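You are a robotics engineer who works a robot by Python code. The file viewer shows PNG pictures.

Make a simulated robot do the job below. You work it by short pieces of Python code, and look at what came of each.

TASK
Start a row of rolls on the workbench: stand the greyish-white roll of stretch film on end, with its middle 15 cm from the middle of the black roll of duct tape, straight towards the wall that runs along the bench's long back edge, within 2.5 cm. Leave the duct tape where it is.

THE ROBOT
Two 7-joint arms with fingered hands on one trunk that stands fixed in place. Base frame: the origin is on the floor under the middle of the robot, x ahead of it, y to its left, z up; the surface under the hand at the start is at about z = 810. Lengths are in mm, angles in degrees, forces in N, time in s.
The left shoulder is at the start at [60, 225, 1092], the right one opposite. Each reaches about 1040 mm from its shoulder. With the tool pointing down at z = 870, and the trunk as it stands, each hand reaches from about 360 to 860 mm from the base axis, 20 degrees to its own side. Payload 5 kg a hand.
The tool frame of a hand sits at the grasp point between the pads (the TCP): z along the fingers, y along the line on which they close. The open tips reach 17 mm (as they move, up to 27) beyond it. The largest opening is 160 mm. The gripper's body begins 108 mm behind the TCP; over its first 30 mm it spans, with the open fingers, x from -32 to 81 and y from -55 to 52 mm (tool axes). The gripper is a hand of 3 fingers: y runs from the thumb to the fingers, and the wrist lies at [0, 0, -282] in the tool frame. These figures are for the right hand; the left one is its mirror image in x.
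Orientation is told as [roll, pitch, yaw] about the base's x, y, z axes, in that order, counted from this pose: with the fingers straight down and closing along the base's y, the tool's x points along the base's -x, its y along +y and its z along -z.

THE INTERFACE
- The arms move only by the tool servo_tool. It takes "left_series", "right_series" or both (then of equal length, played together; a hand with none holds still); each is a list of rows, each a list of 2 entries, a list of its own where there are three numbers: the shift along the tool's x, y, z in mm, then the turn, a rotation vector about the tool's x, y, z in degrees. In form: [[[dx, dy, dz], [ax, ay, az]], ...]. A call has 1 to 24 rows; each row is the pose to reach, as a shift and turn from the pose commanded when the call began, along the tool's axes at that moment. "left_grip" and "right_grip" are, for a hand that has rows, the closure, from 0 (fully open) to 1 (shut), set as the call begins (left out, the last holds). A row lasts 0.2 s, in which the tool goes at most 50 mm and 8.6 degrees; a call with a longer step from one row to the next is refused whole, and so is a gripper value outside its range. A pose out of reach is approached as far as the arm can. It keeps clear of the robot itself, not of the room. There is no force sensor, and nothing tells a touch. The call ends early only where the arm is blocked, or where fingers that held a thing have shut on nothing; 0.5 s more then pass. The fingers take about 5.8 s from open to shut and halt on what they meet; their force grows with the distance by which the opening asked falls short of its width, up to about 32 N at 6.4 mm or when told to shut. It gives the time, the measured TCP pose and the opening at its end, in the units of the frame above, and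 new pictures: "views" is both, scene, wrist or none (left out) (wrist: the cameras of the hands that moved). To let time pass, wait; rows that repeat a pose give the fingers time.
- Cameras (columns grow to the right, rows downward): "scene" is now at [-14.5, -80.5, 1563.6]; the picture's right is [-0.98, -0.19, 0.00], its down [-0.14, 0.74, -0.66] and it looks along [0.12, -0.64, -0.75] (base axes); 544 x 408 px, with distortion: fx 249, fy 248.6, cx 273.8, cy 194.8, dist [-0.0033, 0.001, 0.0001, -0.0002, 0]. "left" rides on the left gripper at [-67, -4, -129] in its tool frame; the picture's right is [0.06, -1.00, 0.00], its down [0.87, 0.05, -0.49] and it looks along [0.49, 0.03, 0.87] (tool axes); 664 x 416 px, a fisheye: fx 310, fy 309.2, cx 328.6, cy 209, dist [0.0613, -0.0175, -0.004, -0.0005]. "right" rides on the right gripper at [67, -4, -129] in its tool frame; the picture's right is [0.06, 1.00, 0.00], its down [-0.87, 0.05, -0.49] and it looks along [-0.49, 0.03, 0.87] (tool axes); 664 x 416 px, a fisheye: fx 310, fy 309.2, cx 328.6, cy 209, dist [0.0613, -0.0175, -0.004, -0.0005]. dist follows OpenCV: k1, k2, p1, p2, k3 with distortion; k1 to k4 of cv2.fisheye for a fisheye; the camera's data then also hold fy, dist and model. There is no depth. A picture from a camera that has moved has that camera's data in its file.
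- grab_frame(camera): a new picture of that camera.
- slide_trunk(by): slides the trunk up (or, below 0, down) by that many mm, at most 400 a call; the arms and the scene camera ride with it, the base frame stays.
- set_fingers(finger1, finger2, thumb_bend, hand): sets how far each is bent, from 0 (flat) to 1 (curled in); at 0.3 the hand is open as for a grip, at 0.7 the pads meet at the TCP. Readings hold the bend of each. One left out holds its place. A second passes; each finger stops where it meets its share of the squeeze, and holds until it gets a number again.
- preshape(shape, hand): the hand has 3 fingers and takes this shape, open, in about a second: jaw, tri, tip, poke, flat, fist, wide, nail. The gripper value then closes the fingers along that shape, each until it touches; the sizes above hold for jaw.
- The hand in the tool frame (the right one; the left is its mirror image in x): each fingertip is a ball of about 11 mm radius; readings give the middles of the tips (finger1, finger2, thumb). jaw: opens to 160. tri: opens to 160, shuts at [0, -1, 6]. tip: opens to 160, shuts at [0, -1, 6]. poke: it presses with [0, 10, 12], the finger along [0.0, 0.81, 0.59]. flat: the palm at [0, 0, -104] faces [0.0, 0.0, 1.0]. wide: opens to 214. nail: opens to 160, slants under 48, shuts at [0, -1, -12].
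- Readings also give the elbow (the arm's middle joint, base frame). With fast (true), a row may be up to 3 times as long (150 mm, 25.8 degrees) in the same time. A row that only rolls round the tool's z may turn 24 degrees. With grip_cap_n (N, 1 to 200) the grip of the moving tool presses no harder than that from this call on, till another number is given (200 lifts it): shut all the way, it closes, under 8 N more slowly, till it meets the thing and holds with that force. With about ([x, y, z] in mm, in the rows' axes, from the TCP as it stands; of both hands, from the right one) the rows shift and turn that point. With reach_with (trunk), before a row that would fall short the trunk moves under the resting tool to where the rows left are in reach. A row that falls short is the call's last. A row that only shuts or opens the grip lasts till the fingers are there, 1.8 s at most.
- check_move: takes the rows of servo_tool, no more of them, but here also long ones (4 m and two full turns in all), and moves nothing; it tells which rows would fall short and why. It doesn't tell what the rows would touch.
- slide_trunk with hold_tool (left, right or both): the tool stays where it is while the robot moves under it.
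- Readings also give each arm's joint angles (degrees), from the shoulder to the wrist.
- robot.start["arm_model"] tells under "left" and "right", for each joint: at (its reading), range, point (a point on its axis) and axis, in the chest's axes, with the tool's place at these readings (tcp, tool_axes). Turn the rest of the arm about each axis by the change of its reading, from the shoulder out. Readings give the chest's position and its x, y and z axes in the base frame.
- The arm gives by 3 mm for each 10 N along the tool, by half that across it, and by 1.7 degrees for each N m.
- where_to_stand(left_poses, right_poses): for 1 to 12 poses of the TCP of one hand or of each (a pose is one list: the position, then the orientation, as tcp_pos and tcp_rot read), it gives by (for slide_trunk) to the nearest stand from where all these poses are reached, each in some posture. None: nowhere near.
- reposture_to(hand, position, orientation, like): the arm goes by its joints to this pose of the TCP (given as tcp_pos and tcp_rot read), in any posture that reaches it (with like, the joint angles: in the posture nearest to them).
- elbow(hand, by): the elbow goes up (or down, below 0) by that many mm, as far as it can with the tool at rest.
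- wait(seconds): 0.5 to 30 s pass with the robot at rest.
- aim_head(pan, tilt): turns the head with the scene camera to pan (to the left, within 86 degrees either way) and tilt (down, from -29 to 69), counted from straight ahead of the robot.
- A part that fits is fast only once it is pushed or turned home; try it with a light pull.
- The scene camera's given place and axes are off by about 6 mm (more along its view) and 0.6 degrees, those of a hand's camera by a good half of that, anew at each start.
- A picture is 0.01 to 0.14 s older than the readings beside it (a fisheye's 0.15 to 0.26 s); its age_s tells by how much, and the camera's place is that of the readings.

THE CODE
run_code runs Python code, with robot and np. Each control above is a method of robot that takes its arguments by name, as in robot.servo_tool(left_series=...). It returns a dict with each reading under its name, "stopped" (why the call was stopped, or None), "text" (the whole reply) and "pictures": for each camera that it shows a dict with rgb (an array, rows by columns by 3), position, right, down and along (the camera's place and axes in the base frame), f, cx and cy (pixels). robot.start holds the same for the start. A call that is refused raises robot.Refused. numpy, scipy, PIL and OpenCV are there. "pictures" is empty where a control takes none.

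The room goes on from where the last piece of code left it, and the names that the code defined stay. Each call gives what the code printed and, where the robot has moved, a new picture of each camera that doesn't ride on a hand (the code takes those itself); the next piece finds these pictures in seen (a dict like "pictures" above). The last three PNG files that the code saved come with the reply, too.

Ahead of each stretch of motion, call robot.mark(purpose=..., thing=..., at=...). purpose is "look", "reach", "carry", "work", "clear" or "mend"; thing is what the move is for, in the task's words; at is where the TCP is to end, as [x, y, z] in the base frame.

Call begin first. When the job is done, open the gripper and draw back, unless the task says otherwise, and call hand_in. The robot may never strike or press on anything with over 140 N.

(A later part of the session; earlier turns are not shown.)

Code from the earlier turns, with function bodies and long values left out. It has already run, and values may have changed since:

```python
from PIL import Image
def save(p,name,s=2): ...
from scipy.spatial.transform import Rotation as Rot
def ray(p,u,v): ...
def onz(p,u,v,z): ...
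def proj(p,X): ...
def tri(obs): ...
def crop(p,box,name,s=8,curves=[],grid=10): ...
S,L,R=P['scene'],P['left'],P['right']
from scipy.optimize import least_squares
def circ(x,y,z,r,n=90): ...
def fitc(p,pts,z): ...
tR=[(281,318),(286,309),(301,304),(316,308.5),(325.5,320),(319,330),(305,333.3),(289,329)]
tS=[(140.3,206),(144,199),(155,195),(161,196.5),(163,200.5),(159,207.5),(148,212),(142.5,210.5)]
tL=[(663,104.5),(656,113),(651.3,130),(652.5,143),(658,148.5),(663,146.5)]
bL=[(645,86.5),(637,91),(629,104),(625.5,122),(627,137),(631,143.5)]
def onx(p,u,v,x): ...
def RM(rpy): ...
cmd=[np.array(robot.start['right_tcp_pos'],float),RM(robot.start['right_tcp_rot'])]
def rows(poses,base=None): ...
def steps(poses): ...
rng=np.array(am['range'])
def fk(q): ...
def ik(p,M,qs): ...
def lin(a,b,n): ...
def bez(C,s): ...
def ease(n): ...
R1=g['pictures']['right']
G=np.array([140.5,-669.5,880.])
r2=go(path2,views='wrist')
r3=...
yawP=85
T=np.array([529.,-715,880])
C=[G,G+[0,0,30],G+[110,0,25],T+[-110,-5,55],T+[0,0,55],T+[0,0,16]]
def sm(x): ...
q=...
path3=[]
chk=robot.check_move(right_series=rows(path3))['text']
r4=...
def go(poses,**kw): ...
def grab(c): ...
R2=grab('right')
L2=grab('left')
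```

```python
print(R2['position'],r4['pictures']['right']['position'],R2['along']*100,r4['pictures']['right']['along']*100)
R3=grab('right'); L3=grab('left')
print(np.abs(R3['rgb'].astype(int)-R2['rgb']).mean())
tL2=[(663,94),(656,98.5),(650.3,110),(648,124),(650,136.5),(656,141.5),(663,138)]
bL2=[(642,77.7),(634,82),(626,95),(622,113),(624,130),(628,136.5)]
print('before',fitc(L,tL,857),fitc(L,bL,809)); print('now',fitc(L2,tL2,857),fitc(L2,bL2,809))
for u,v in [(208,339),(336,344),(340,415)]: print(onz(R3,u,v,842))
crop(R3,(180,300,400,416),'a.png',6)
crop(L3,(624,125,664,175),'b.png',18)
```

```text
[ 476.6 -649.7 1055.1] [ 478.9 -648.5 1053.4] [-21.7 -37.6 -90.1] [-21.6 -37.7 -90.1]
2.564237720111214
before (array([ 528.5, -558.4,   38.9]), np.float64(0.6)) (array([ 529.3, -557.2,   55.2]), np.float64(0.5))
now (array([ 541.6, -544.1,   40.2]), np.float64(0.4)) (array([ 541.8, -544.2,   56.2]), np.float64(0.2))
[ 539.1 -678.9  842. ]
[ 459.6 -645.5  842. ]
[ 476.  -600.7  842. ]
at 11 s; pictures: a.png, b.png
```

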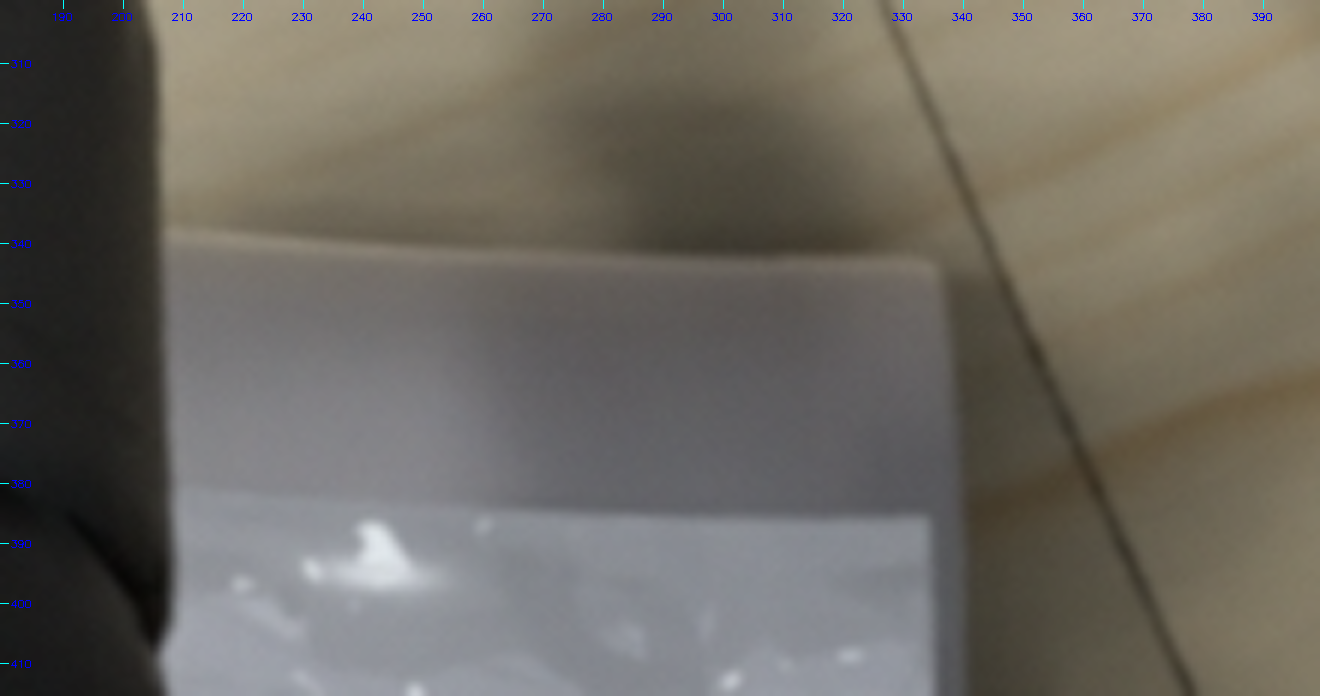

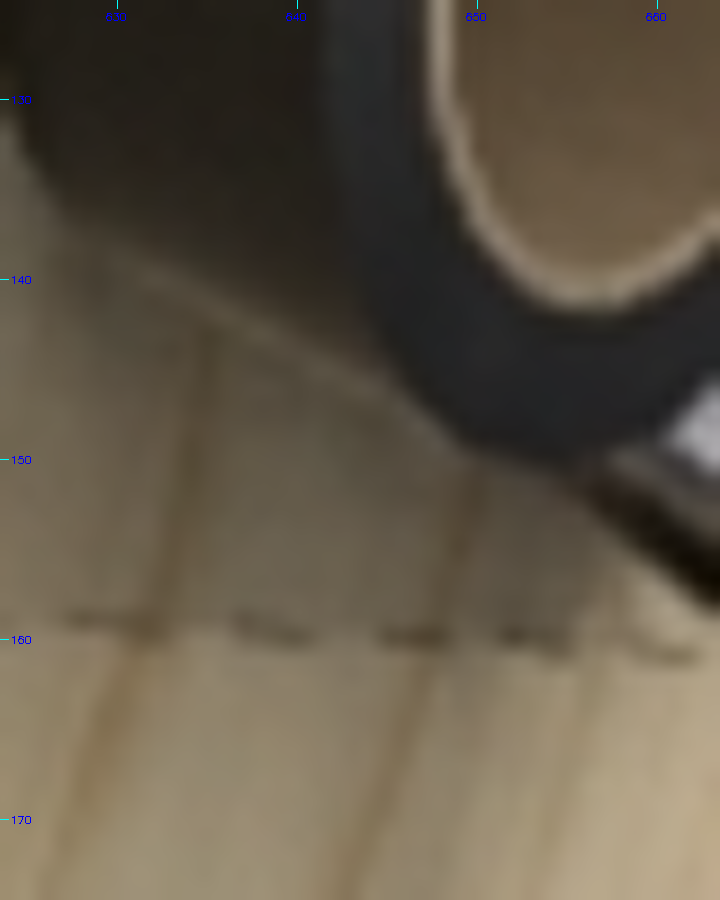

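```python
qn=np.array(r4['right_joint angles'])
def sim(poses,q=None,start=None,verbose=True):
    q=qn.copy() if q is None else q.copy(); a=start or tuple(cmd); worst=0; marg=1e9
    for b in poses:
        for p,M in lin(a,b,8):
            q,e=ik(p,M,q); worst=max(worst,e); marg=min(marg,np.min(np.minimum(q-rng[:,0],rng[:,1]-q)))
        a=b
        if verbose: print('  ',q.round(0),round(e,1),'elb',fk(q)[2][3].round(0),'wr',fk(q)[2][5].round(0))
    return round(worst,1),round(marg,1)
A=lambda *a: np.array(a,float)
for psi,spot,psif in [(45,(330,-800),55),(70,(370,-770),60),(90,(380,-750),60),(120,(440,-760),60),(135,(460,-760),220),(135,(460,-760),240)]:
    ye=psi+90 if psi<100 else psi-90
    poses=[(A(518,-635,920),RM([0,20,67])),(A(518,-635,842),RM([0,20,67])),(A(*spot,845),RM([0,20,ye])),(A(*spot,930),RM([0,20,ye])),
           (A(*spot,900),RM([0,70,psi])),(A(*spot,842),RM([0,70,psi])),(A(*spot,880),RM([0,-20,(psi+psif)/2])),(A(530,-716,865),RM([0,-20,psif]))]
    print(psi,spot,psif); print(sim(poses))
    print(robot.check_move(right_series=rows(poses))['text'].split('\n')[0])
```

```text
45 (330, -800) 55
   [  54.   34.   38.   90.  -90.   83. -172.] 5.4 elb [ 226. -510. 1324.] wr [ 550. -539. 1181.]
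   [  54.   41.   36.   90.  -93.   79. -168.] 0.0 elb [ 246. -528. 1281.] wr [ 556. -546. 1107.]
   [  31.   31.  -49.  100. -116.  -34. -149.] 0.0 elb [ 242. -473. 1353.] wr [ 262. -732. 1110.]
   [  21.   25.  -60.   98. -126.  -43. -135.] 0.0 elb [ 224. -439. 1392.] wr [ 262. -732. 1195.]
   [   5.  103. -113.   86. -123.  -62.   -1.] 0.0 elb [ 450. -264.  998.] wr [ 517. -613.  996.]
   [   7.  107. -111.   83. -122.  -62.    4.] 0.0 elb [ 441. -267.  966.] wr [ 517. -613.  938.]
   [  41.   50.  -65.   63.  -90. -105.  -25.] 0.0 elb [ 275. -532. 1241.] wr [ 268. -874. 1145.]
   [  28.   57.  -62.   55.  -91. -101.  -11.] 0.0 elb [ 350. -474. 1219.] wr [ 475. -795. 1130.]
(np.float64(34.9), np.float64(0.0))
right hand would fall short: row 1, 3, 4, 5, 7, 8 (row 1: joint 7 at its end (1 is at the shoulder); short by 18.0 mm and 6.0 degrees; another posture of the arm reaches the last pose; with reach_with the robot looks for a place from which the rows are in reach)
70 (370, -770) 60
   [  54.   34.   38.   90.  -90.   83. -172.] 5.4 elb [ 226. -510. 1324.] wr [ 550. -539. 1181.]
   [  54.   41.   36.   90.  -93.   79. -168.] 0.0 elb [ 246. -528. 1281.] wr [ 556. -546. 1107.]
   [  33.   31.  -44.   97. -116.  -42. -167.] 0.0 elb [ 237. -479. 1350.] wr [ 279. -737. 1110.]
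   [  25.   24.  -52.   95. -125.  -50. -154.] 0.0 elb [ 214. -448. 1391.] wr [ 279. -737. 1195.]
   [  18.   42.  -26.  108. -119.   76. -133.] 0.0 elb [ 334. -421. 1313.] wr [ 461. -521.  996.]
   [  21.   49.  -25.  105. -120.   76. -128.] 0.0 elb [ 359. -431. 1267.] wr [ 461. -521.  938.]
   [ 110.   51.   84.  100.  -90.   71. -172.] 72.1 elb [ -13. -601. 1219.] wr [ 316. -706. 1134.]
   [  88.   57.   79.   83.  -90.   78. -172.] 56.2 elb [ 107. -618. 1172.] wr [ 449. -702. 1127.]
(np.float64(72.1), np.float64(0.0))
right hand would fall short: row 1, 3, 4, 5, 7, 8 (row 1: joint 7 at its end (1 is at the shoulder); short by 18.0 mm and 6.0 degrees; another posture of the arm reaches the last pose; with reach_with the robot looks for a place from which the rows are in reach)
90 (380, -750) 60
   [  54.   34.   38.   90.  -90.   83. -172.] 5.4 elb [ 226. -510. 1324.] wr [ 550. -539. 1181.]
   [  54.   41.   36.   90.  -93.   79. -168.] 0.0 elb [ 246. -528. 1281.] wr [ 556. -546. 1107.]
   [  50.   27.  -21.   94. -134.  -44. -172.] 0.1 elb [ 189. -506. 1351.] wr [ 284. -750. 1110.]
   [  45.   20.  -24.   92. -139.  -53. -161.] 0.0 elb [ 169. -475. 1389.] wr [ 284. -750. 1195.]
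   [  55.   35.   17.  124. -162.  100. -144.] 0.0 elb [ 218. -525. 1310.] wr [ 380. -485.  996.]
   [  50.   42.    9.  121. -164.  100. -137.] 0.0 elb [ 256. -530. 1269.] wr [ 380. -485.  938.]
   [ 108.   47.   80.  105.  -90.   66. -172.] 89.1 elb [   3. -595. 1244.] wr [ 331. -669. 1128.]
   [  88.   57.   79.   83.  -90.   78. -172.] 56.2 elb [ 107. -618. 1172.] wr [ 449. -702. 1127.]
(np.float64(89.1), np.float64(0.0))
right hand would fall short: row 1, 3, 4, 5, 7, 8 (row 1: joint 7 at its end (1 is at the shoulder); short by 18.0 mm and 6.0 degrees; another posture of the arm reaches the last pose; with reach_with the robot looks for a place from which the rows are in reach)
120 (440, -760) 60
   [  54.   34.   38.   90.  -90.   83. -172.] 5.4 elb [ 226. -510. 1324.] wr [ 550. -539. 1181.]
   [  54.   41.   36.   90.  -93.   79. -168.] 0.0 elb [ 246. -528. 1281.] wr [ 556. -546. 1107.]
   [  60.   46.   31.   67.  -85.   91. -165.] 0.0 elb [ 232. -557. 1242.] wr [ 523. -712. 1110.]
   [  61.   41.   35.   65.  -88.  101. -172.] 0.7 elb [ 219. -546. 1277.] wr [ 523. -711. 1194.]
   [  28.   29.  -19.  123. -164.   62. -125.] 44.5 elb [ 256. -449. 1364.] wr [ 372. -518. 1035.]
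   [  -0.   66.  -59.  119. -164.   61.  -80.] 57.3 elb [ 435. -304. 1217.] wr [ 378. -494.  922.]
   [  96.   40.   65.  106.  -90.   53. -172.] 135.0 elb [  67. -583. 1279.] wr [ 375. -636. 1110.]
   [  88.   57.   79.   83.  -90.   78. -172.] 56.2 elb [ 107. -618. 1172.] wr [ 449. -702. 1127.]
(np.float64(135.0), np.float64(0.0))
right hand would fall short: row 1, 5, 6, 7 (row 1: joint 7 at its end (1 is at the shoulder); short by 18.0 mm and 6.0 degrees; another posture of the arm reaches the last pose; with reach_with the robot looks for a place from which the rows are in reach)
135 (460, -760) 220
   [  54.   34.   38.   90.  -90.   83. -172.] 5.4 elb [ 226. -510. 1324.] wr [ 550. -539. 1181.]
   [  54.   41.   36.   90.  -93.   79. -168.] 0.0 elb [ 246. -528. 1281.] wr [ 556. -546. 1107.]
   [  61.   45.   34.   71.  -89.   87. -172.] 0.6 elb [ 227. -558. 1246.] wr [ 528. -691. 1109.]
   [  63.   38.   39.   75.  -90.   91. -172.] 13.8 elb [ 204. -542. 1295.] wr [ 517. -672. 1188.]
   [ 108.   41.   70.  119. -164.   45. -172.] 66.3 elb [   8. -579. 1278.] wr [ 302. -603. 1079.]
   [ 103.   44.   63.  116. -164.   44. -172.] 84.1 elb [  28. -595. 1251.] wr [ 313. -615. 1040.]
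   [  34.   55.  -31.   41. -150. -104. -104.] 0.1 elb [ 335. -494. 1212.] wr [ 556. -764. 1145.]
   [  18.   52.  -39.   60. -164.  -77. -145.] 0.0 elb [ 370. -421. 1260.] wr [ 604. -654. 1130.]
(np.float64(84.1), np.float64(0.0))
right hand would fall short: row 1, 4, 5, 6, 7 (row 1: joint 7 at its end (1 is at the shoulder); short by 18.0 mm and 6.0 degrees; another posture of the arm reaches the last pose; with reach_with the robot looks for a place from which the rows are in reach)
135 (460, -760) 240
   [  54.   34.   38.   90.  -90.   83. -172.] 5.4 elb [ 226. -510. 1324.] wr [ 550. -539. 1181.]
   [  54.   41.   36.   90.  -93.   79. -168.] 0.0 elb [ 246. -528. 1281.] wr [ 556. -546. 1107.]
   [  61.   45.   34.   71.  -89.   87. -172.] 0.6 elb [ 227. -558. 1246.] wr [ 528. -691. 1109.]
   [  63.   38.   39.   75.  -90.   91. -172.] 13.8 elb [ 204. -542. 1295.] wr [ 517. -672. 1188.]
   [ 108.   41.   70.  119. -164.   45. -172.] 66.3 elb [   8. -579. 1278.] wr [ 302. -603. 1079.]
   [ 103.   44.   63.  116. -164.   44. -172.] 84.1 elb [  28. -595. 1251.] wr [ 313. -615. 1040.]
   [  32.   52.  -30.   48. -157.  -96. -115.] 0.1 elb [ 334. -484. 1234.] wr [ 555. -747. 1145.]
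   [  11.   49.  -48.   71. -164.  -61. -172.] 0.0 elb [ 371. -391. 1288.] wr [ 578. -633. 1130.]
(np.float64(84.1), np.float64(0.0))
right hand would fall short: row 1, 4, 5, 6, 7 (row 1: joint 7 at its end (1 is at the shoulder); short by 18.0 mm and 6.0 degrees; another posture of the arm reaches the last pose; with reach_with the robot looks for a place from which the rows are in reach)
at 11 s; pictures: scene
```

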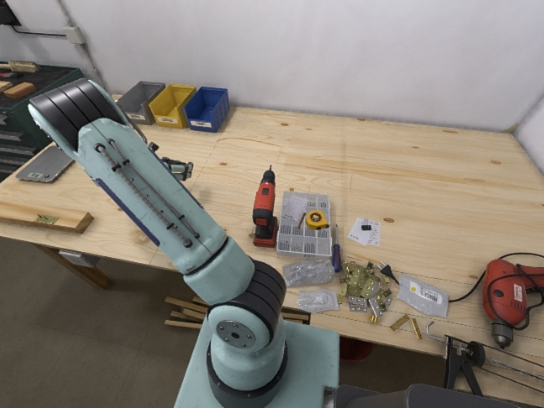

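```python
def ik3(p,M,q3,br):
    best=None
    for q5 in ((-90,-150) if br>0 else (60,0,120)):
        qs=np.array([10,45,q3,90,q5,60*br,-140 if br>0 else -20],float)
        def f(x):
            q=np.r_[x[:2],q3,x[2:]]; a,B,_=fk(q); return np.r_[a-p,5*Rot.from_matrix(M.T@B).as_rotvec(degrees=True)]
        lo=[-129,-84,2,-400,0 if br>0 else -164,-400]; hi=[129,118,147,400,164 if br>0 else 0,400]
        s=least_squares(f,np.delete(qs,2),bounds=(lo,hi),max_nfev=40)
        e=np.abs(s.fun).max()
        if best is None or e<best[1]: best=(np.r_[s.x[:2],q3,s.x[2:]],e)
        if e<0.5: break
    return best[0].round(0),round(best[1],1)
for nm,p,pit,yaws in [('end',(518,-635,842),20,[67]),('end',(518,-635,842),45,[67]),('endpre',(535,-595,900),45,[67]),('enddrop',(430,-740,842),45,[20,40,67,100,135]),
   ('V',(430,-740,842),70,[45,70,90,110,130,157]),('up',(400,-690,870),-20,[45,90,130,160,200]),('fin',(530,-716,865),-20,[0,45,70,190,210,230]),('tape',(543,-552,845),0,[45,90,135,180,225])]:
    for y in yaws:
        print(nm,pit,y,*ik3(A(*p),RM([0,pit,y]),-35,1),'|',*ik3(A(*p),RM([0,pit,y]),-35,-1))
```

```text
end 20 67 [   8.   41.  -35.   90.  -34.   49. -187.] 0.0 | [  8.  41. -35.  90. 171. -49.  19.] 0.0
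end 45 67 [   1.   50.  -35.   91.  -68.   59. -156.] 0.0 | [  1.  50. -35.  91. 144. -59.  56.] 0.0
endpre 45 67 [  -6.   46.  -35.   91.  -68.   67. -161.] 0.0 | [ -6.  46. -35.  91. 149. -67.  56.] 0.0
enddrop 45 20 [  25.   62.  -35.   50.  -55.  101. -174.] 0.0 | [  25.   62.  -35.   50.  188. -101.   68.] 0.0
enddrop 45 40 [  17.   53.  -35.   73.  -57.   75. -166.] 0.0 | [ 17.  53. -35.  73. 164. -75.  56.] 0.0
enddrop 45 67 [  12.   43.  -35.   97.  -76.   48. -152.] 0.0 | [ 12.  43. -35.  97. 129. -48.  53.] 0.0
enddrop 45 100 [  16.   34.  -35.  116. -134.   32. -118.] 0.0 | [ 16.  34. -35. 116.  62. -32.  78.] 0.0
enddrop 45 135 [  30.   29.  -35.  121. -216.   35.  -81.] 0.0 | [ 30.  29. -35. 121. -18. -35. 117.] 0.0
V 70 45 [  15.   65.  -35.   70.  -81.   91. -159.] 0.0 | [ 15.  65. -35.  70. 153. -91.  74.] 0.0
V 70 70 [   9.   56.  -35.   98. -104.   69. -132.] 0.0 | [  9.  56. -35.  98. 114. -69.  86.] 0.0
V 70 90 [  11.   51.  -35.  115. -137.   68. -111.] 0.0 | [ 11.  51. -35. 115.  80. -68. 106.] 0.0
V 70 110 [  18.   47.  -35.  126. -175.   78. -102.] 0.0 | [ 18.  47. -35. 126.  49. -78. 122.] 0.0
V 70 130 [  31.   43.  -35.  128. -212.   88. -104.] 0.0 | [ 31.  43. -35. 128.  19. -88. 128.] 0.0
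V 70 157 [  46.   42.  -35.  118. -255.   93. -102.] 0.0 | [ 46.  42. -35. 118. -20. -93. 133.] 0.0
up -20 45 [  37.   31.  -35.   87.   14.   69. -239.] 0.0 | [  37.   31.  -35.   87. -128.  -69.  -20.] 0.0
up -20 90 [  37.   40.  -35.   72.   -4.   89. -277.] 0.0 | [ 37.  40. -35.  72. 229. -89. -45.] 0.0
up -20 130 [  32.   43.  -35.   67.  -18.   94. -308.] 0.0 | [ 32.  43. -35.  67. 218. -94. -72.] 0.0
up -20 160 [  27.   42.  -35.   71.  -25.   87. -327.] 0.0 | [ 27.  42. -35.  71. 205. -87. -96.] 0.0
up -20 200 [  20.   37.  -35.   85.  -32.   68. -346.] 0.0 | [  20.   37.  -35.   85.  185.  -68. -129.] 0.0
fin -20 0 [  28.   36.  -35.   83.   24.   50. -182.] 0.0 | [  28.   36.  -35.   83. -130.  -50.   24.] 0.0
fin -20 45 [  35.   46.  -35.   61.   13.   82. -230.] 0.0 | [  35.   46.  -35.   61. -121.  -82.   -3.] 0.0
fin -20 70 [  38.   54.  -35.   44.    2.  101. -255.] 0.0 | [  38.   54.  -35.   44.  244. -101.  -12.] 0.0
fin -20 190 [  27.   59.  -35.   38.  -33.  103. -354.] 0.0 | [  27.   59.  -35.   38.  211. -103. -110.] 0.0
fin -20 210 [  22.   53.  -35.   53.  -31.   85. -362.] 0.0 | [  22.   53.  -35.   53.  198.  -85. -133.] 0.0
fin -20 230 [  18.   48.  -35.   66.  -31.   70. -372.] 0.0 | [  18.   48.  -35.   66.  188.  -70. -153.] 0.0
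tape 0 45 [   8.   38.  -35.   91.   -8.   52. -187.] 0.0 | [  8.  38. -35.  91. 200. -52.  20.] 0.0
tape 0 90 [   8.   38.  -35.   91.   -8.   52. -232.] 0.0 | [  8.  38. -35.  91. 200. -52. -25.] 0.0
tape 0 135 [   8.   38.  -35.   91.   -8.   52. -277.] 0.0 | [  8.  38. -35.  91. 200. -52. -70.] 0.0
tape 0 180 [   8.   38.  -35.   91.   -8.   52. -322.] 0.0 | [   8.   38.  -35.   91.  200.  -52. -115.] 0.0
tape 0 225 [   8.   38.  -35.   91.   -8.   52. -367.] 0.0 | [   8.   38.  -35.   91.  200.  -52. -160.] 0.0
at 11 s; pictures: none, as the robot has not moved
```

```python
def ease2(n,k=0.65):
    t=np.linspace(0,1,n+1)[1:]; return (1-k)*t+k*(3*t**2-2*t**3)
Rz=lambda d: Rot.from_euler('z',d,degrees=True).as_matrix()
a=cmd[0].copy(); preE=A(518,-637,935)
C=[a,a+[15,15,45],preE+[-5,-5,50],preE]
path5=[(bez(C,s),RM([0.8*(1-s),55*(1-s),65.4+1.6*s])@Rz(180*s)) for s in ease2(24,0.16)]
print(steps(path5),min(min((p+M@A(x,y,z))[2] for x in(-28,28) for y,z in((-92,17),(92,17),(100,-40),(-100,-40))) for p,M in path5[3:]))
chk=robot.check_move(right_series=rows(path5))['text']; print(chk)
later=[path5[7],path5[15],path5[23],(A(518,-635,845),RM([0,0,-113])),(A(400,-745,845),RM([0,0,-190])),(A(400,-745,930),RM([0,0,-190])),(A(415,-665,900),RM([0,-60,-100])),(A(400,-745,845),RM([0,-60,-100])),(A(420,-730,880),RM([0,-15,-120])),(A(530,-716,870),RM([0,30,-140]))]
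print(robot.check_move(right_series=rows(later))['text'])
if 'every row is in reach' in chk and steps(path5)[1]<8.6:
    robot.mark(purpose='mend',thing='greyish-white roll of stretch film',at=[518,-635,845])
    r5=go(path5,right_grip=0.17)
    R5=grab('right'); crop(R5,(0,0,664,416),'a.png',2,[circ(543,-552,857,55),circ(543,-552,857,40)],grid=50)
```

```text
(np.float64(6.306952702276088), np.float64(8.387394832649278)) 882.4757792884144
every row is in reach
right fingertips at the last pose, as now bent (base frame): [[535.0, -627.0, 928.0], [524.0, -655.0, 928.0], [505.0, -631.0, 930.0]]
right hand would fall short: row 5, 6, 7, 9, 10 (row 5: joint 7 at its end (1 is at the shoulder); short by 53.0 mm and 95.0 degrees; another posture of the arm reaches the last pose; with reach_with the robot looks for a place from which the rows are in reach)
right fingertips at the last pose, as now bent (base frame): [[551.0, -714.0, 871.0], [531.0, -732.0, 856.0], [523.0, -703.0, 866.0]]
time_s: 16.5
right_tcp_pos: [516.6, -636.1, 933.3]
right_tcp_rot: [0.0, 0.0, -113.0]
right_width: 132.8
right_shape: jaw
right_bend: [0.37, 0.37, 0.37]
right_fingertips: [[15.0, 77.1, 6.4], [-15.3, 76.9, 7.6], [-0.7, -79.1, 4.3]]
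right_joint angles: [18.0, 30.9, -29.1, 80.5, -19.3, 68.4, -37.4]
right_elbow: [279.0, -420.5, 1368.2]
right joints allow a turn about the tool's z of: [300.0, -150.0]
trunk travel left (down, up): [-480.0, 110.0]
at 17 s; pictures: scene, a.png
```

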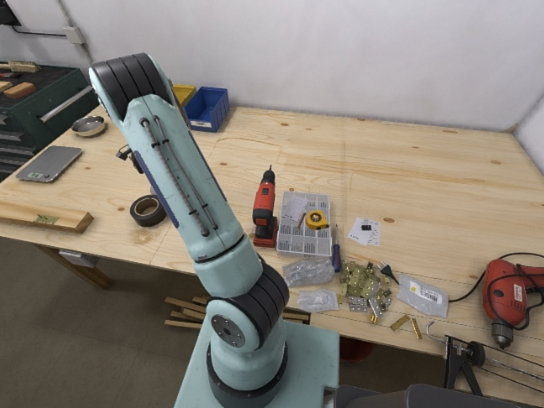

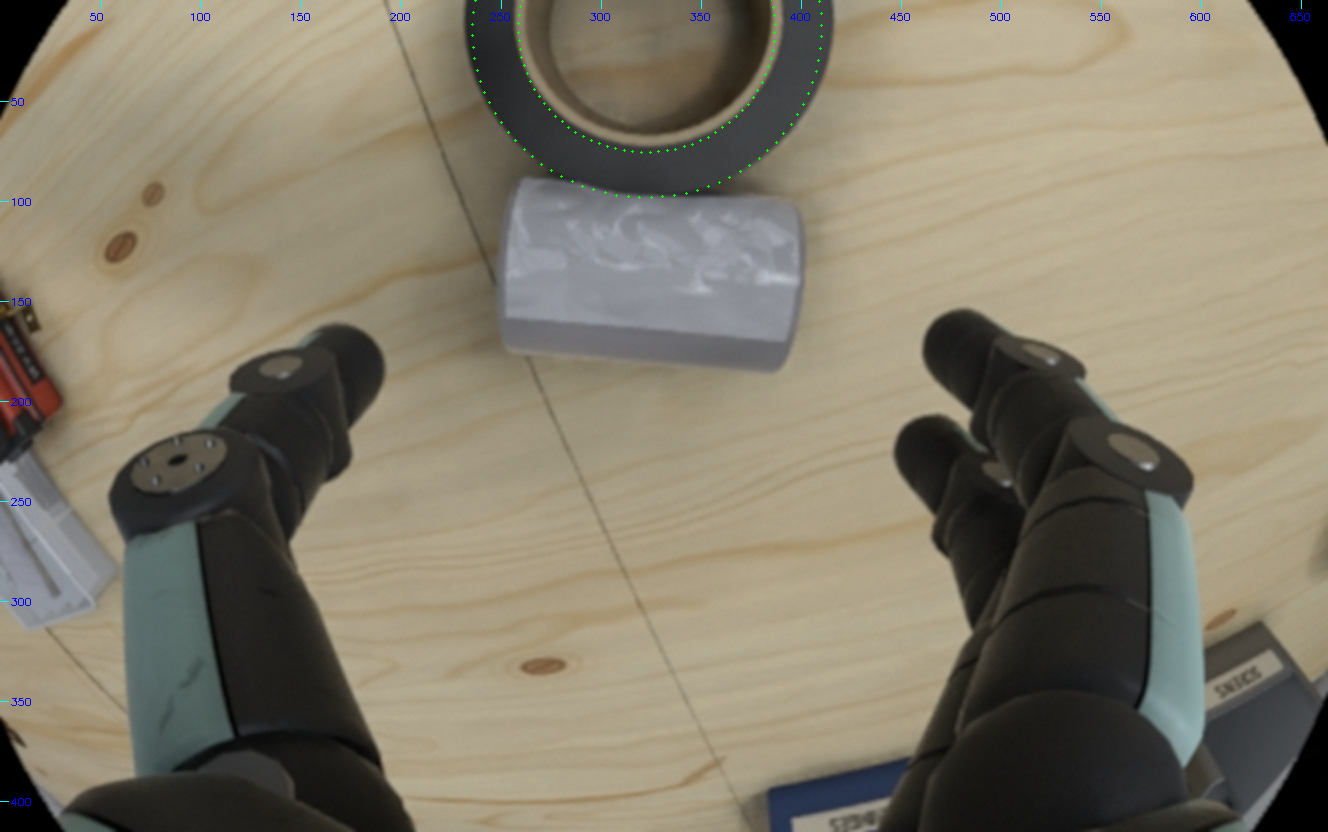

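```python
def lying(x,y,ang,r=33,Ln=100,z=842):
    a=A(np.cos(np.radians(ang)),np.sin(np.radians(ang)),0); n=A(-a[1],a[0],0); t=np.linspace(0,2*np.pi,70)[:,None]
    return [A(x,y,z)+s*a*Ln/2+r*(np.cos(t)*n+np.sin(t)*A(0,0,1)) for s in(-1,1)]
def fitlying(p,side,ends,x0,z0=809):
    def f(v):
        x,y,ang,r,Ln=v; a=A(np.cos(np.radians(ang)),np.sin(np.radians(ang)),0); c=A(x,y,z0+r); res=[]
        for u,w in side:
            m=np.cross(ray(p,u,w),a); res.append(abs((c-p['position'])@m)/np.linalg.norm(m)-r)
        for u,w in ends:
            d=ray(p,u,w); o=p['position']-c; dp=d-(d@a)*a; op=o-(o@a)*a
            B=op@dp; Aq=dp@dp; t=(-B-np.sqrt(max(B*B-Aq*(op@op-r*r),0)))/Aq
            res.append(abs((o+t*d)@a)-Ln/2)
        return res
    s=least_squares(f,x0); return s.x,np.abs(s.fun).max()
v,e=fitlying(R5,[(265,88.5),(385,97.5),(262,176),(320,180.5),(382,185.5)],[(249.5,138),(402,135)],[518,-635,-23,33,100]); print(v,e)
print(fitc(R5,[(259.5,10),(272,47),(323,71),(370,52),(388,10)],857),fitc(R5,[(231.5,10),(244,59),(400,62),(417,10)],857))
print(onz(R5,60,123,809),onz(R,332.3,165.8,809),onz(R5,76,97,809),onz(R,338.8,191.3,809))
crop(R5,(220,0,430,200),'a.png',5,lying(*v,z=809+v[3]))
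later=[(A(518,-635,845),RM([0,0,-113])),(A(400,-745,845),RM([0,0,-190])),(A(400,-745,930),RM([0,0,-190])),(A(415,-665,900),RM([0,-60,-100])),(A(400,-745,845),RM([0,-60,-100])),(A(420,-730,880),RM([0,-15,-120])),(A(530,-716,870),RM([0,30,-140])),(A(530,-716,950),RM([0,15,-140])),(A(543,-552,845),RM([0,0,-140]))]
print(robot.check_move(right_series=rows(later))['text'])
print(sim(later,q=np.array(r5['right_joint angles'])))
```

```text
[ 515.5 -633.4  -24.2   32.7   97.8] 0.2417072671739362
(array([ 544.4, -549.4,   40. ]), np.float64(0.2)) (array([ 543.9, -550.9,   58.5]), np.float64(0.4))
[ 262.4 -519.9  809. ] [ 260.6 -535.4  809. ] [ 300.6 -509.   809. ] [ 300.7 -523.   809. ]
every row is in reach
right fingertips at the last pose, as now bent (base frame): [[604.0, -601.0, 838.0], [581.0, -620.0, 838.0], [492.0, -491.0, 840.0]]
   [ 22.  37. -27.  83. -13.  57. -35.] 0.0 elb [ 305. -438. 1332.] wr [ 518. -635. 1127.]
   [ 27.  39. -45.  82.   5.  60.  13.] 0.0 elb [ 291. -466. 1318.] wr [ 400. -745. 1127.]
   [ 23.  33. -48.  79.  -3.  71.  12.] 0.0 elb [ 269. -447. 1355.] wr [ 400. -745. 1212.]
   [-26.  74. -82. 120. -44.  11.  33.] 0.0 elb [ 424. -131. 1239.] wr [ 457. -425. 1041.]
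   [-13.  81. -82. 112. -40.   0.  38.] 0.0 elb [ 456. -196. 1162.] wr [ 442. -505.  986.]
   [ 21.  33. -36.  88. -26.  52. -23.] 0.0 elb [ 279. -436. 1356.] wr [ 456. -667. 1152.]
   [ 50.  42. -12.  63.   8.  78. -44.] 0.0 elb [ 246. -537. 1266.] wr [ 422. -807. 1114.]
   [ 37.  37. -21.  61.  -7.  83. -32.] 0.0 elb [ 265. -491. 1315.] wr [ 474. -763. 1222.]
   [ 11.  37. -30.  91. -12.  52.   1.] 0.0 elb [ 317. -395. 1352.] wr [ 543. -552. 1127.]
(np.float64(0.0), np.float64(27.3))
at 17 s; pictures: scene, a.png
```

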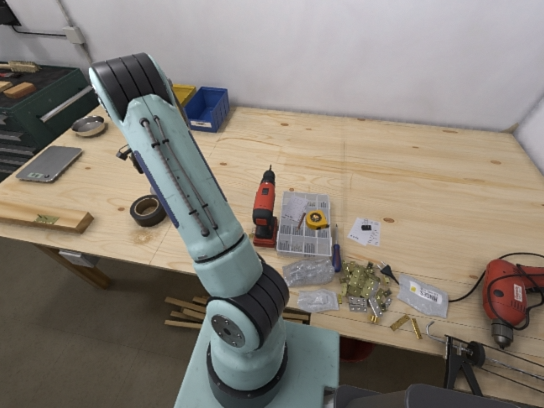

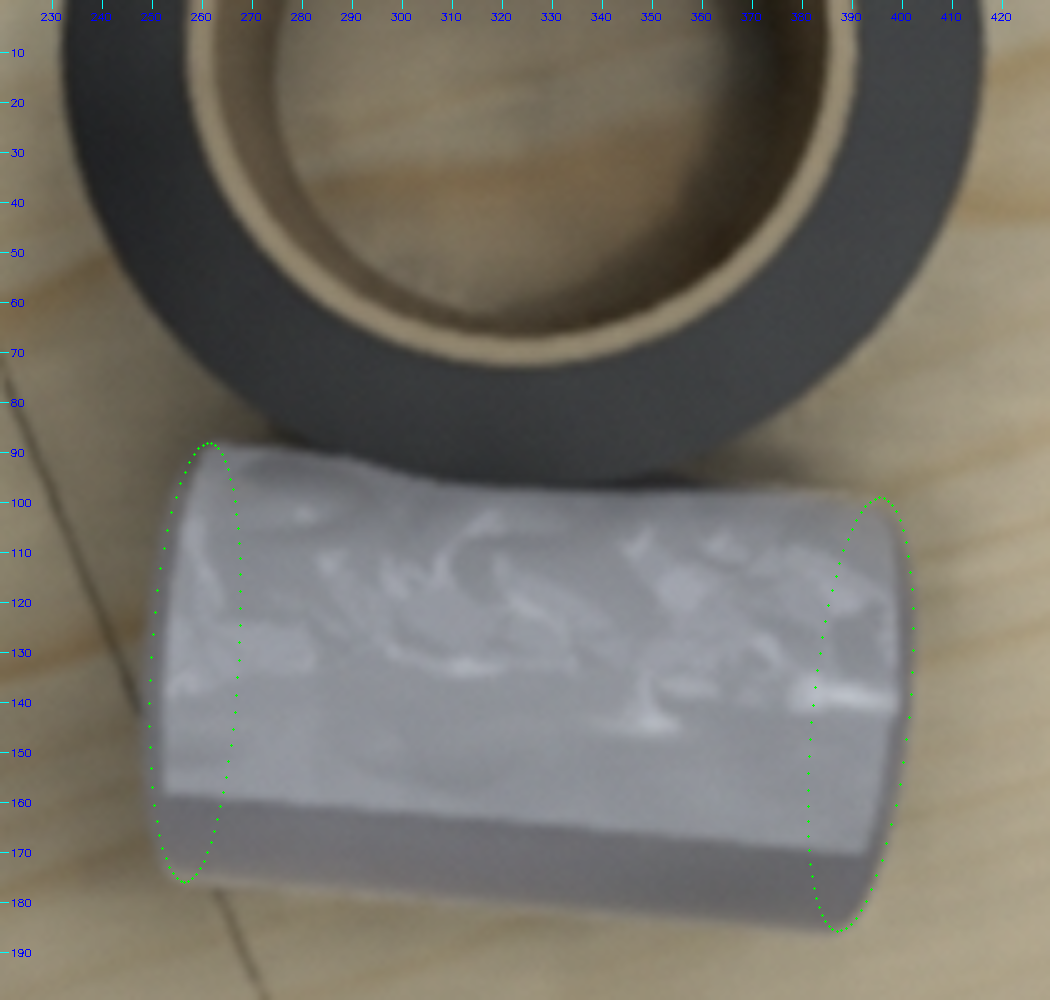

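```python
S5=seen['scene']; S4=r4['pictures']['scene']; Rg=r2['pictures']['right']
def cen(p,u,v,w):
    im=p['rgb'].astype(float)[:,:,1]
    for _ in range(2):
        x0,y0=max(0,int(round(u))-w),max(0,int(round(v))-w); pa=im[y0:int(round(v))+w+1,x0:int(round(u))+w+1]
        bg=np.percentile(pa,75); lo=pa.min(); m=np.clip((bg-pa)/(bg-lo)-0.3,0,0.3)
        yy,xx=np.mgrid[:pa.shape[0],:pa.shape[1]]; u,v=x0+(m*xx).sum()/m.sum(),y0+(m*yy).sum()/m.sum()
    return u,v
raw=[(0,'r',R,332.3,165.8,13),(0,'s',S,222.5,229.7,6),(0,'l',L,594.8,246.3,8),(0,'r',R5,60,123,12),
(1,'r',R,338.8,191.3,8),(1,'s',S,210.3,230.8,4),(1,'l',L,596.8,230.3,6),(1,'r',R5,76,97,9),
(2,'r',R,162,10.5,10),(2,'s',S,291.2,189,3),(2,'r',R1,243.3,102.5,12),(2,'r',Rg,204,131,15),(2,'r',R3,562,110.7,9),
(3,'s',S4,223,163.5,6),(3,'r',R3,326.5,100.5,18),(3,'r',R5,271.5,333,15)]
obs=[(k,c,p,*cen(p,u,v,w)) for k,c,p,u,v,w in raw]
obs+=[(4,'r',R1,336.5,101.5),(4,'r',Rg,330.3,163),(4,'l',L,635.5,308.5),(4,'r',R,209,85.5)]
def cpx(p,pts,z): c=fitc(p,pts,z)[0]; return proj(p,A(c[0],c[1],z))[0]
tR5=[(259.5,10),(273.5,47),(323,70),(369,51),(388,10)]
obs+=[(5,'r',R,*cpx(R,tR,857)),(5,'s',S,*cpx(S,tS,857)),(5,'l',L,*cpx(L,tL,857)),(6,'r',R5,*cpx(R5,tR5,857)),(6,'l',L2,*cpx(L2,tL2,857))]
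def adj(p,e):
    B=np.stack([p['right'],p['down'],p['along']],1); B2=B@Rot.from_rotvec(e[3:],degrees=True).as_matrix()
    d=dict(p); d['position']=p['position']+B@e[:3]; d['right'],d['down'],d['along']=B2.T; return d
def unpack(x):
    E={'r':x[:6],'s':x[6:12],'l':x[12:18]}; z0,zr,zt=x[18:21]; XY=x[21:].reshape(-1,2)
    return E,np.c_[XY,[z0]*4+[zr,zt,zt]]
def f(x):
    E,X=unpack(x); res=[(proj(adj(p,E[c]),X[k])[0]-[u,v])/(1.5 if c=='r' else 0.7) for k,c,p,u,v in obs]
    return np.r_[np.concatenate(res),x[:6]/([3]*3+[.4]*3),x[6:12]/([6]*3+[.6]*3),x[12:18]/([3]*3+[.4]*3),(x[18]-810)/4]
x0=np.r_[np.zeros(18),809,909,857,260,-532,301,-520,43,-776,375,-870,138,-670,530,-565,543,-551]
s=least_squares(f,x0); E,X=unpack(s.x); np.set_printoptions(precision=2); print(E,X,sep='\n')
for (k,c,p,u,v),r in zip(obs,s.fun[:2*len(obs)].reshape(-1,2)): print(k,c,round(u,1),round(v,1),r)
np.set_printoptions(precision=1)
v,e=fitlying(adj(R5,E['r']),[(265,88.5),(385,97.5),(262,176),(320,180.5),(382,185.5)],[(249.5,138),(402,135)],[518,-635,-23,33,100],X[0,2]); print(v,e)
```

```text
{'r': array([ 3.4 ,  3.46,  3.85, -0.05,  0.22, -0.37]), 's': array([-3.67, -1.84,  4.47,  0.04,  0.06,  0.26]), 'l': array([-0.95, -1.12, -3.02,  0.23,  0.31,  0.08])}
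[[ 265.54 -529.88  810.84]
 [ 304.11 -517.68  810.84]
 [  50.06 -769.28  810.84]
 [ 366.84 -864.68  810.84]
 [ 143.38 -666.35  908.85]
 [ 532.95 -563.64  858.29]
 [ 545.83 -554.36  858.29]]
0 r 331.8 165.9 [0.55 0.48]
0 s 221.9 229.6 [-0.74 -0.09]
0 l 594.5 246.0 [-0.42  0.05]
0 r 59.9 123.2 [-0.18  1.06]
1 r 338.6 191.0 [0.2 0.3]
1 s 210.1 230.9 [-0.3 -0.3]
1 l 596.9 230.6 [-0.28 -0.15]
1 r 76.0 96.8 [-0.34  0.43]
2 r 161.7 10.5 [ 0.78 -0.09]
2 s 291.2 189.2 [-0.64 -0.38]
2 r 243.3 102.5 [ 0.18 -0.75]
2 r 203.7 131.1 [-0.2  -0.47]
2 r 561.8 110.7 [-1.46  0.57]
3 s 223.1 163.7 [1.06 0.49]
3 r 326.3 100.8 [0.65 0.28]
3 r 271.1 332.6 [ 1.43 -0.17]
4 r 336.5 101.5 [-0.15  0.05]
4 r 330.3 163 [0.08 0.24]
4 l 635.5 308.5 [0.11 0.52]
4 r 209 85.5 [-0.12 -0.26]
5 r 303.1 319.6 [-0.59 -0.88]
5 s 151.6 203.1 [0.51 0.21]
5 l 663.2 126.4 [-0.62 -0.63]
6 r 323.4 7.7 [-0.32 -0.43]
6 l 660.9 118.1 [1.37 0.04]
[ 517.8 -638.8  -23.8   32.3   96.5] 0.23990158374749626
at 17 s; pictures: none, as the robot has not moved
```

```python
def ball(p,c,r=11):
    d=c-p['position']; D=np.linalg.norm(d); d/=D; a=np.cross(d,[0,0,1.]); a/=np.linalg.norm(a); b=np.cross(d,a); t=np.linspace(0,2*np.pi,50)[:,None]
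    return c-d*r*r/D+r*np.sqrt(1-r*r/D/D)*(np.cos(t)*a+np.sin(t)*b)
def tips(r): return [np.array(r['right_tcp_pos'])+RM(r['right_tcp_rot'])@np.array(t) for t in r['right_fingertips']]
print(RM(r5['right_tcp_rot']).T@(R5['position']-r5['right_tcp_pos']))
for nm,p in (('a.png',R5),('b.png',adj(R5,E['r']))):
    crop(p,(110,140,230,270),'t1.png',5,[ball(p,t) for t in tips(r5)]); crop(p,(420,140,550,270),'t2.png',5,[ball(p,t) for t in tips(r5)])
    Image.fromarray(np.hstack([np.array(Image.open('t1.png')),np.array(Image.open('t2.png'))])).save(nm)
import os; os.remove('t1.png'); os.remove('t2.png')
```

```text
[  66.2   -3.4 -130.7]
at 17 s; pictures: a.png, b.png
```

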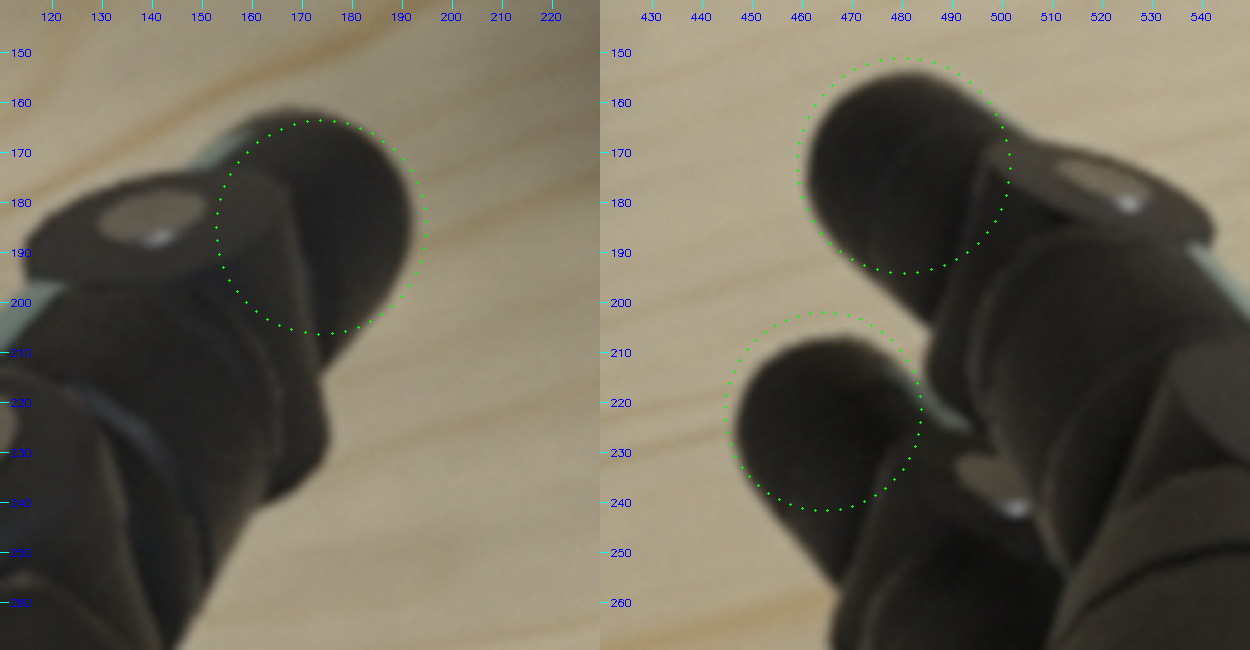

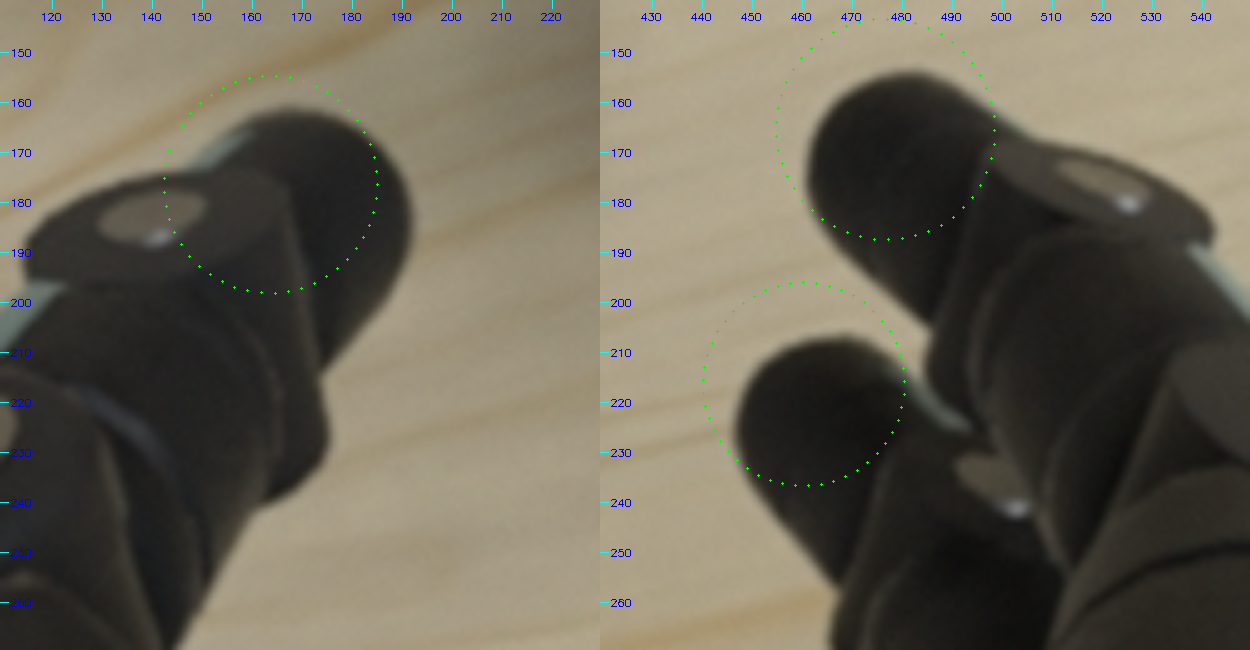

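```python
views=[R,R1,Rg,R3,R5]
vi=lambda p:[i for i,w in enumerate(views) if w is p][0]
tipobs=list(zip(tips(r5),[(481.3,174.5),(465,225.5),(170,183.5)]))
def f2(x):
    E,X=unpack(x[:35]); V=x[35:].reshape(-1,6)
    res=[(proj(adj(p,E[c]+(V[vi(p)] if c=='r' else 0)),X[k])[0]-[u,v])/0.7 for k,c,p,u,v in obs]
    res+=[(proj(adj(R5,E['r']),t)[0]-uv)/2.0 for t,uv in tipobs]
    return np.r_[np.concatenate(res),x[:6]/([3]*3+[.4]*3),x[6:12]/([6]*3+[.6]*3),x[12:18]/([3]*3+[.4]*3),(x[18]-810)/4,(V/([1.5]*3+[.2]*3)).ravel()]
s2=least_squares(f2,np.r_[x0,np.zeros(30)]); E,X=unpack(s2.x[:35]); np.set_printoptions(precision=2); print(E,X,s2.x[35:].reshape(-1,6),s2.cost,sep='\n'); np.set_printoptions(precision=1)
v,e=fitlying(adj(R5,E['r']),[(265,88.5),(385,97.5),(262,176),(320,180.5),(382,185.5)],[(249.5,138),(402,135)],[518,-635,-23,33,100],X[0,2]); print(v,e)
cmd[0]=np.array(r5['right_tcp_pos'],float)
GE=A(v[0],v[1],845); ME=RM([0,0,v[2]-90]); a=cmd[0].copy()
path6=[(A(*(a+(GE-a)*min(1,s*2))[:2],a[2]+(GE[2]-a[2])*s),ME) for s in ease(7)]
robot.mark(purpose='mend',thing='greyish-white roll of stretch film',at=GE.tolist())
r6=go(path6)
R6=grab('right'); crop(adj(R6,E['r']),(0,0,664,416),'a.png',2,lying(*v,z=X[0,2]+v[3]),grid=50)
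```

```text
{'r': array([ 1.37, -0.26,  3.5 , -0.13,  0.16, -0.69]), 's': array([-1.26, -1.99,  3.23,  0.12,  0.09,  0.08]), 'l': array([-1.13, -0.7 , -2.93,  0.12,  0.31,  0.16])}
[[ 262.21 -532.04  809.87]
 [ 300.89 -519.72  809.87]
 [  47.01 -772.43  809.87]
 [ 367.17 -867.84  809.87]
 [ 140.16 -668.06  909.63]
 [ 531.13 -563.64  858.95]
 [ 544.25 -553.72  858.95]]
[[ 0.46 -0.11 -0.66 -0.    0.07  0.22]
 [ 0.67  0.38  0.08  0.03  0.03  0.06]
 [ 0.72  0.55 -0.35  0.   -0.02  0.  ]
 [ 1.6   0.79  1.82 -0.17 -0.06  0.17]
 [ 1.3   2.41  0.22 -0.09  0.28 -0.56]]
22.694987247161666
[ 516.6 -634.9  -23.5   32.2   96.3] 0.21720134835776506
time_s: 18.3
right_tcp_pos: [518.4, -634.9, 846.3]
right_tcp_rot: [0.0, 0.0, -113.4]
right_width: 132.8
right_shape: jaw
right_bend: [0.37, 0.37, 0.37]
right_fingertips: [[15.0, 77.1, 6.4], [-15.3, 76.9, 7.6], [-0.7, -79.1, 4.3]]
right_joint angles: [21.9, 37.3, -27.0, 83.3, -13.7, 57.1, -34.7]
right_elbow: [307.1, -434.2, 1330.6]
right joints allow a turn about the tool's z of: [300.0, -160.0]
trunk travel left (down, up): [-480.0, 110.0]
at 18 s; pictures: scene, a.png
```

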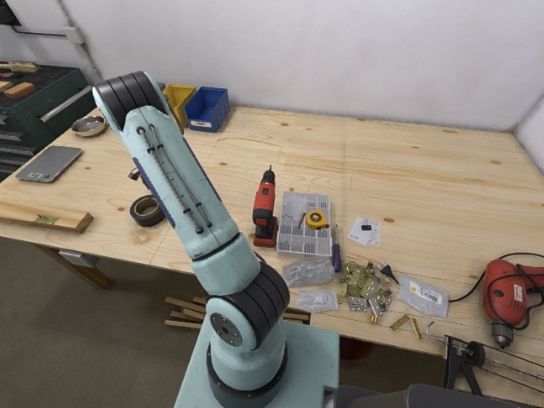

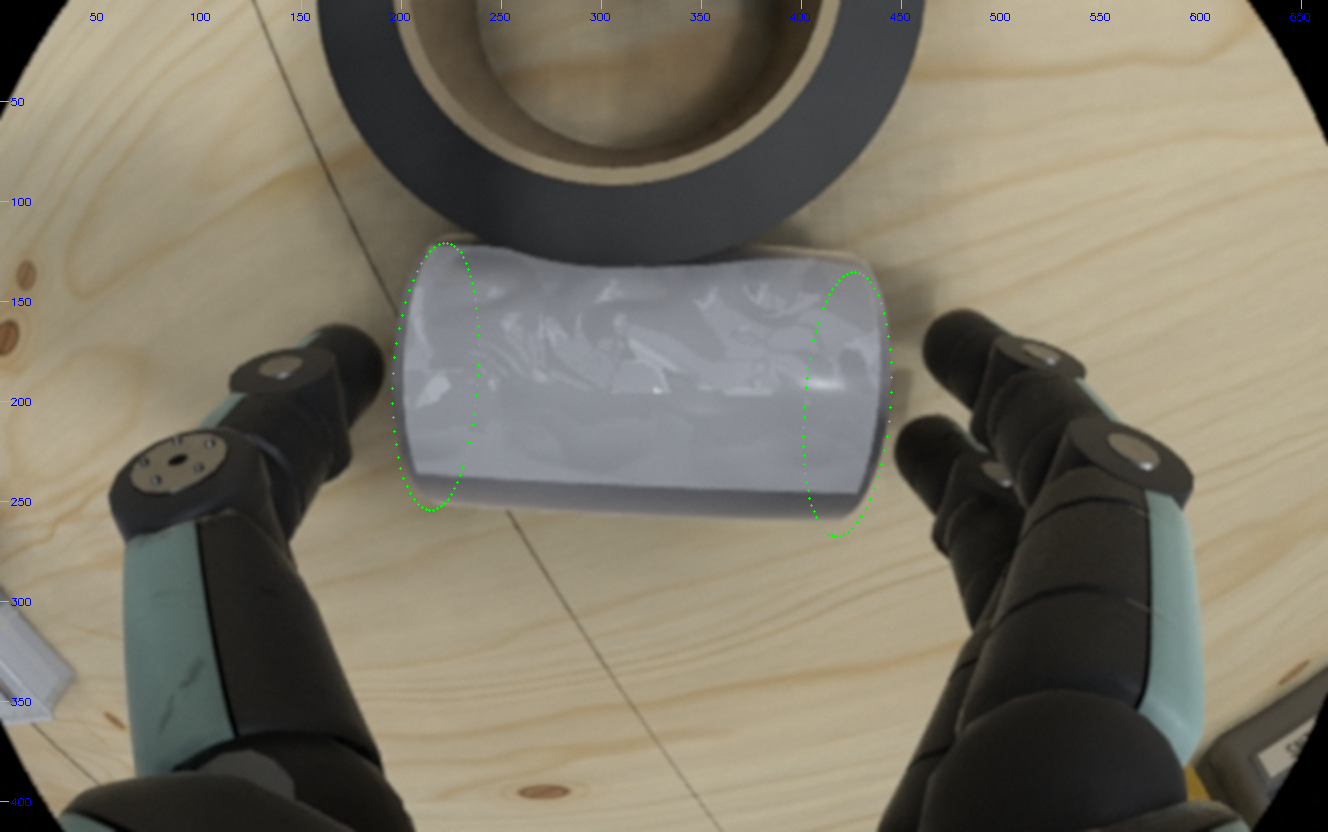

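```python
robot.mark(purpose='mend',thing='greyish-white roll of stretch film',at=GE.tolist())
r7=go([(GE,ME)],right_grip=1.0,grip_cap_n=16)
R7=grab('right'); crop(R7,(0,0,664,416),'a.png',2,[ball(R7,t) for t in tips(r7)],grid=50)
```

```text
time_s: 20.8
right_tcp_pos: [519.2, -633.7, 848.0]
right_tcp_rot: [0.1, 0.0, -113.4]
right_width: 89.8
right_shape: jaw
right_bend: [0.48, 0.47, 0.46]
right_fingertips: [[14.9, 55.1, 5.9], [-15.2, 56.8, 5.0], [-0.2, -56.4, 4.1]]
right_joint angles: [21.8, 37.1, -27.0, 83.5, -13.6, 56.8, -34.6]
right_elbow: [304.1, -434.9, 1334.4]
right joints allow a turn about the tool's z of: [300.0, -160.0]
trunk travel left (down, up): [-480.0, 110.0]
at 21 s; pictures: scene, a.png
```

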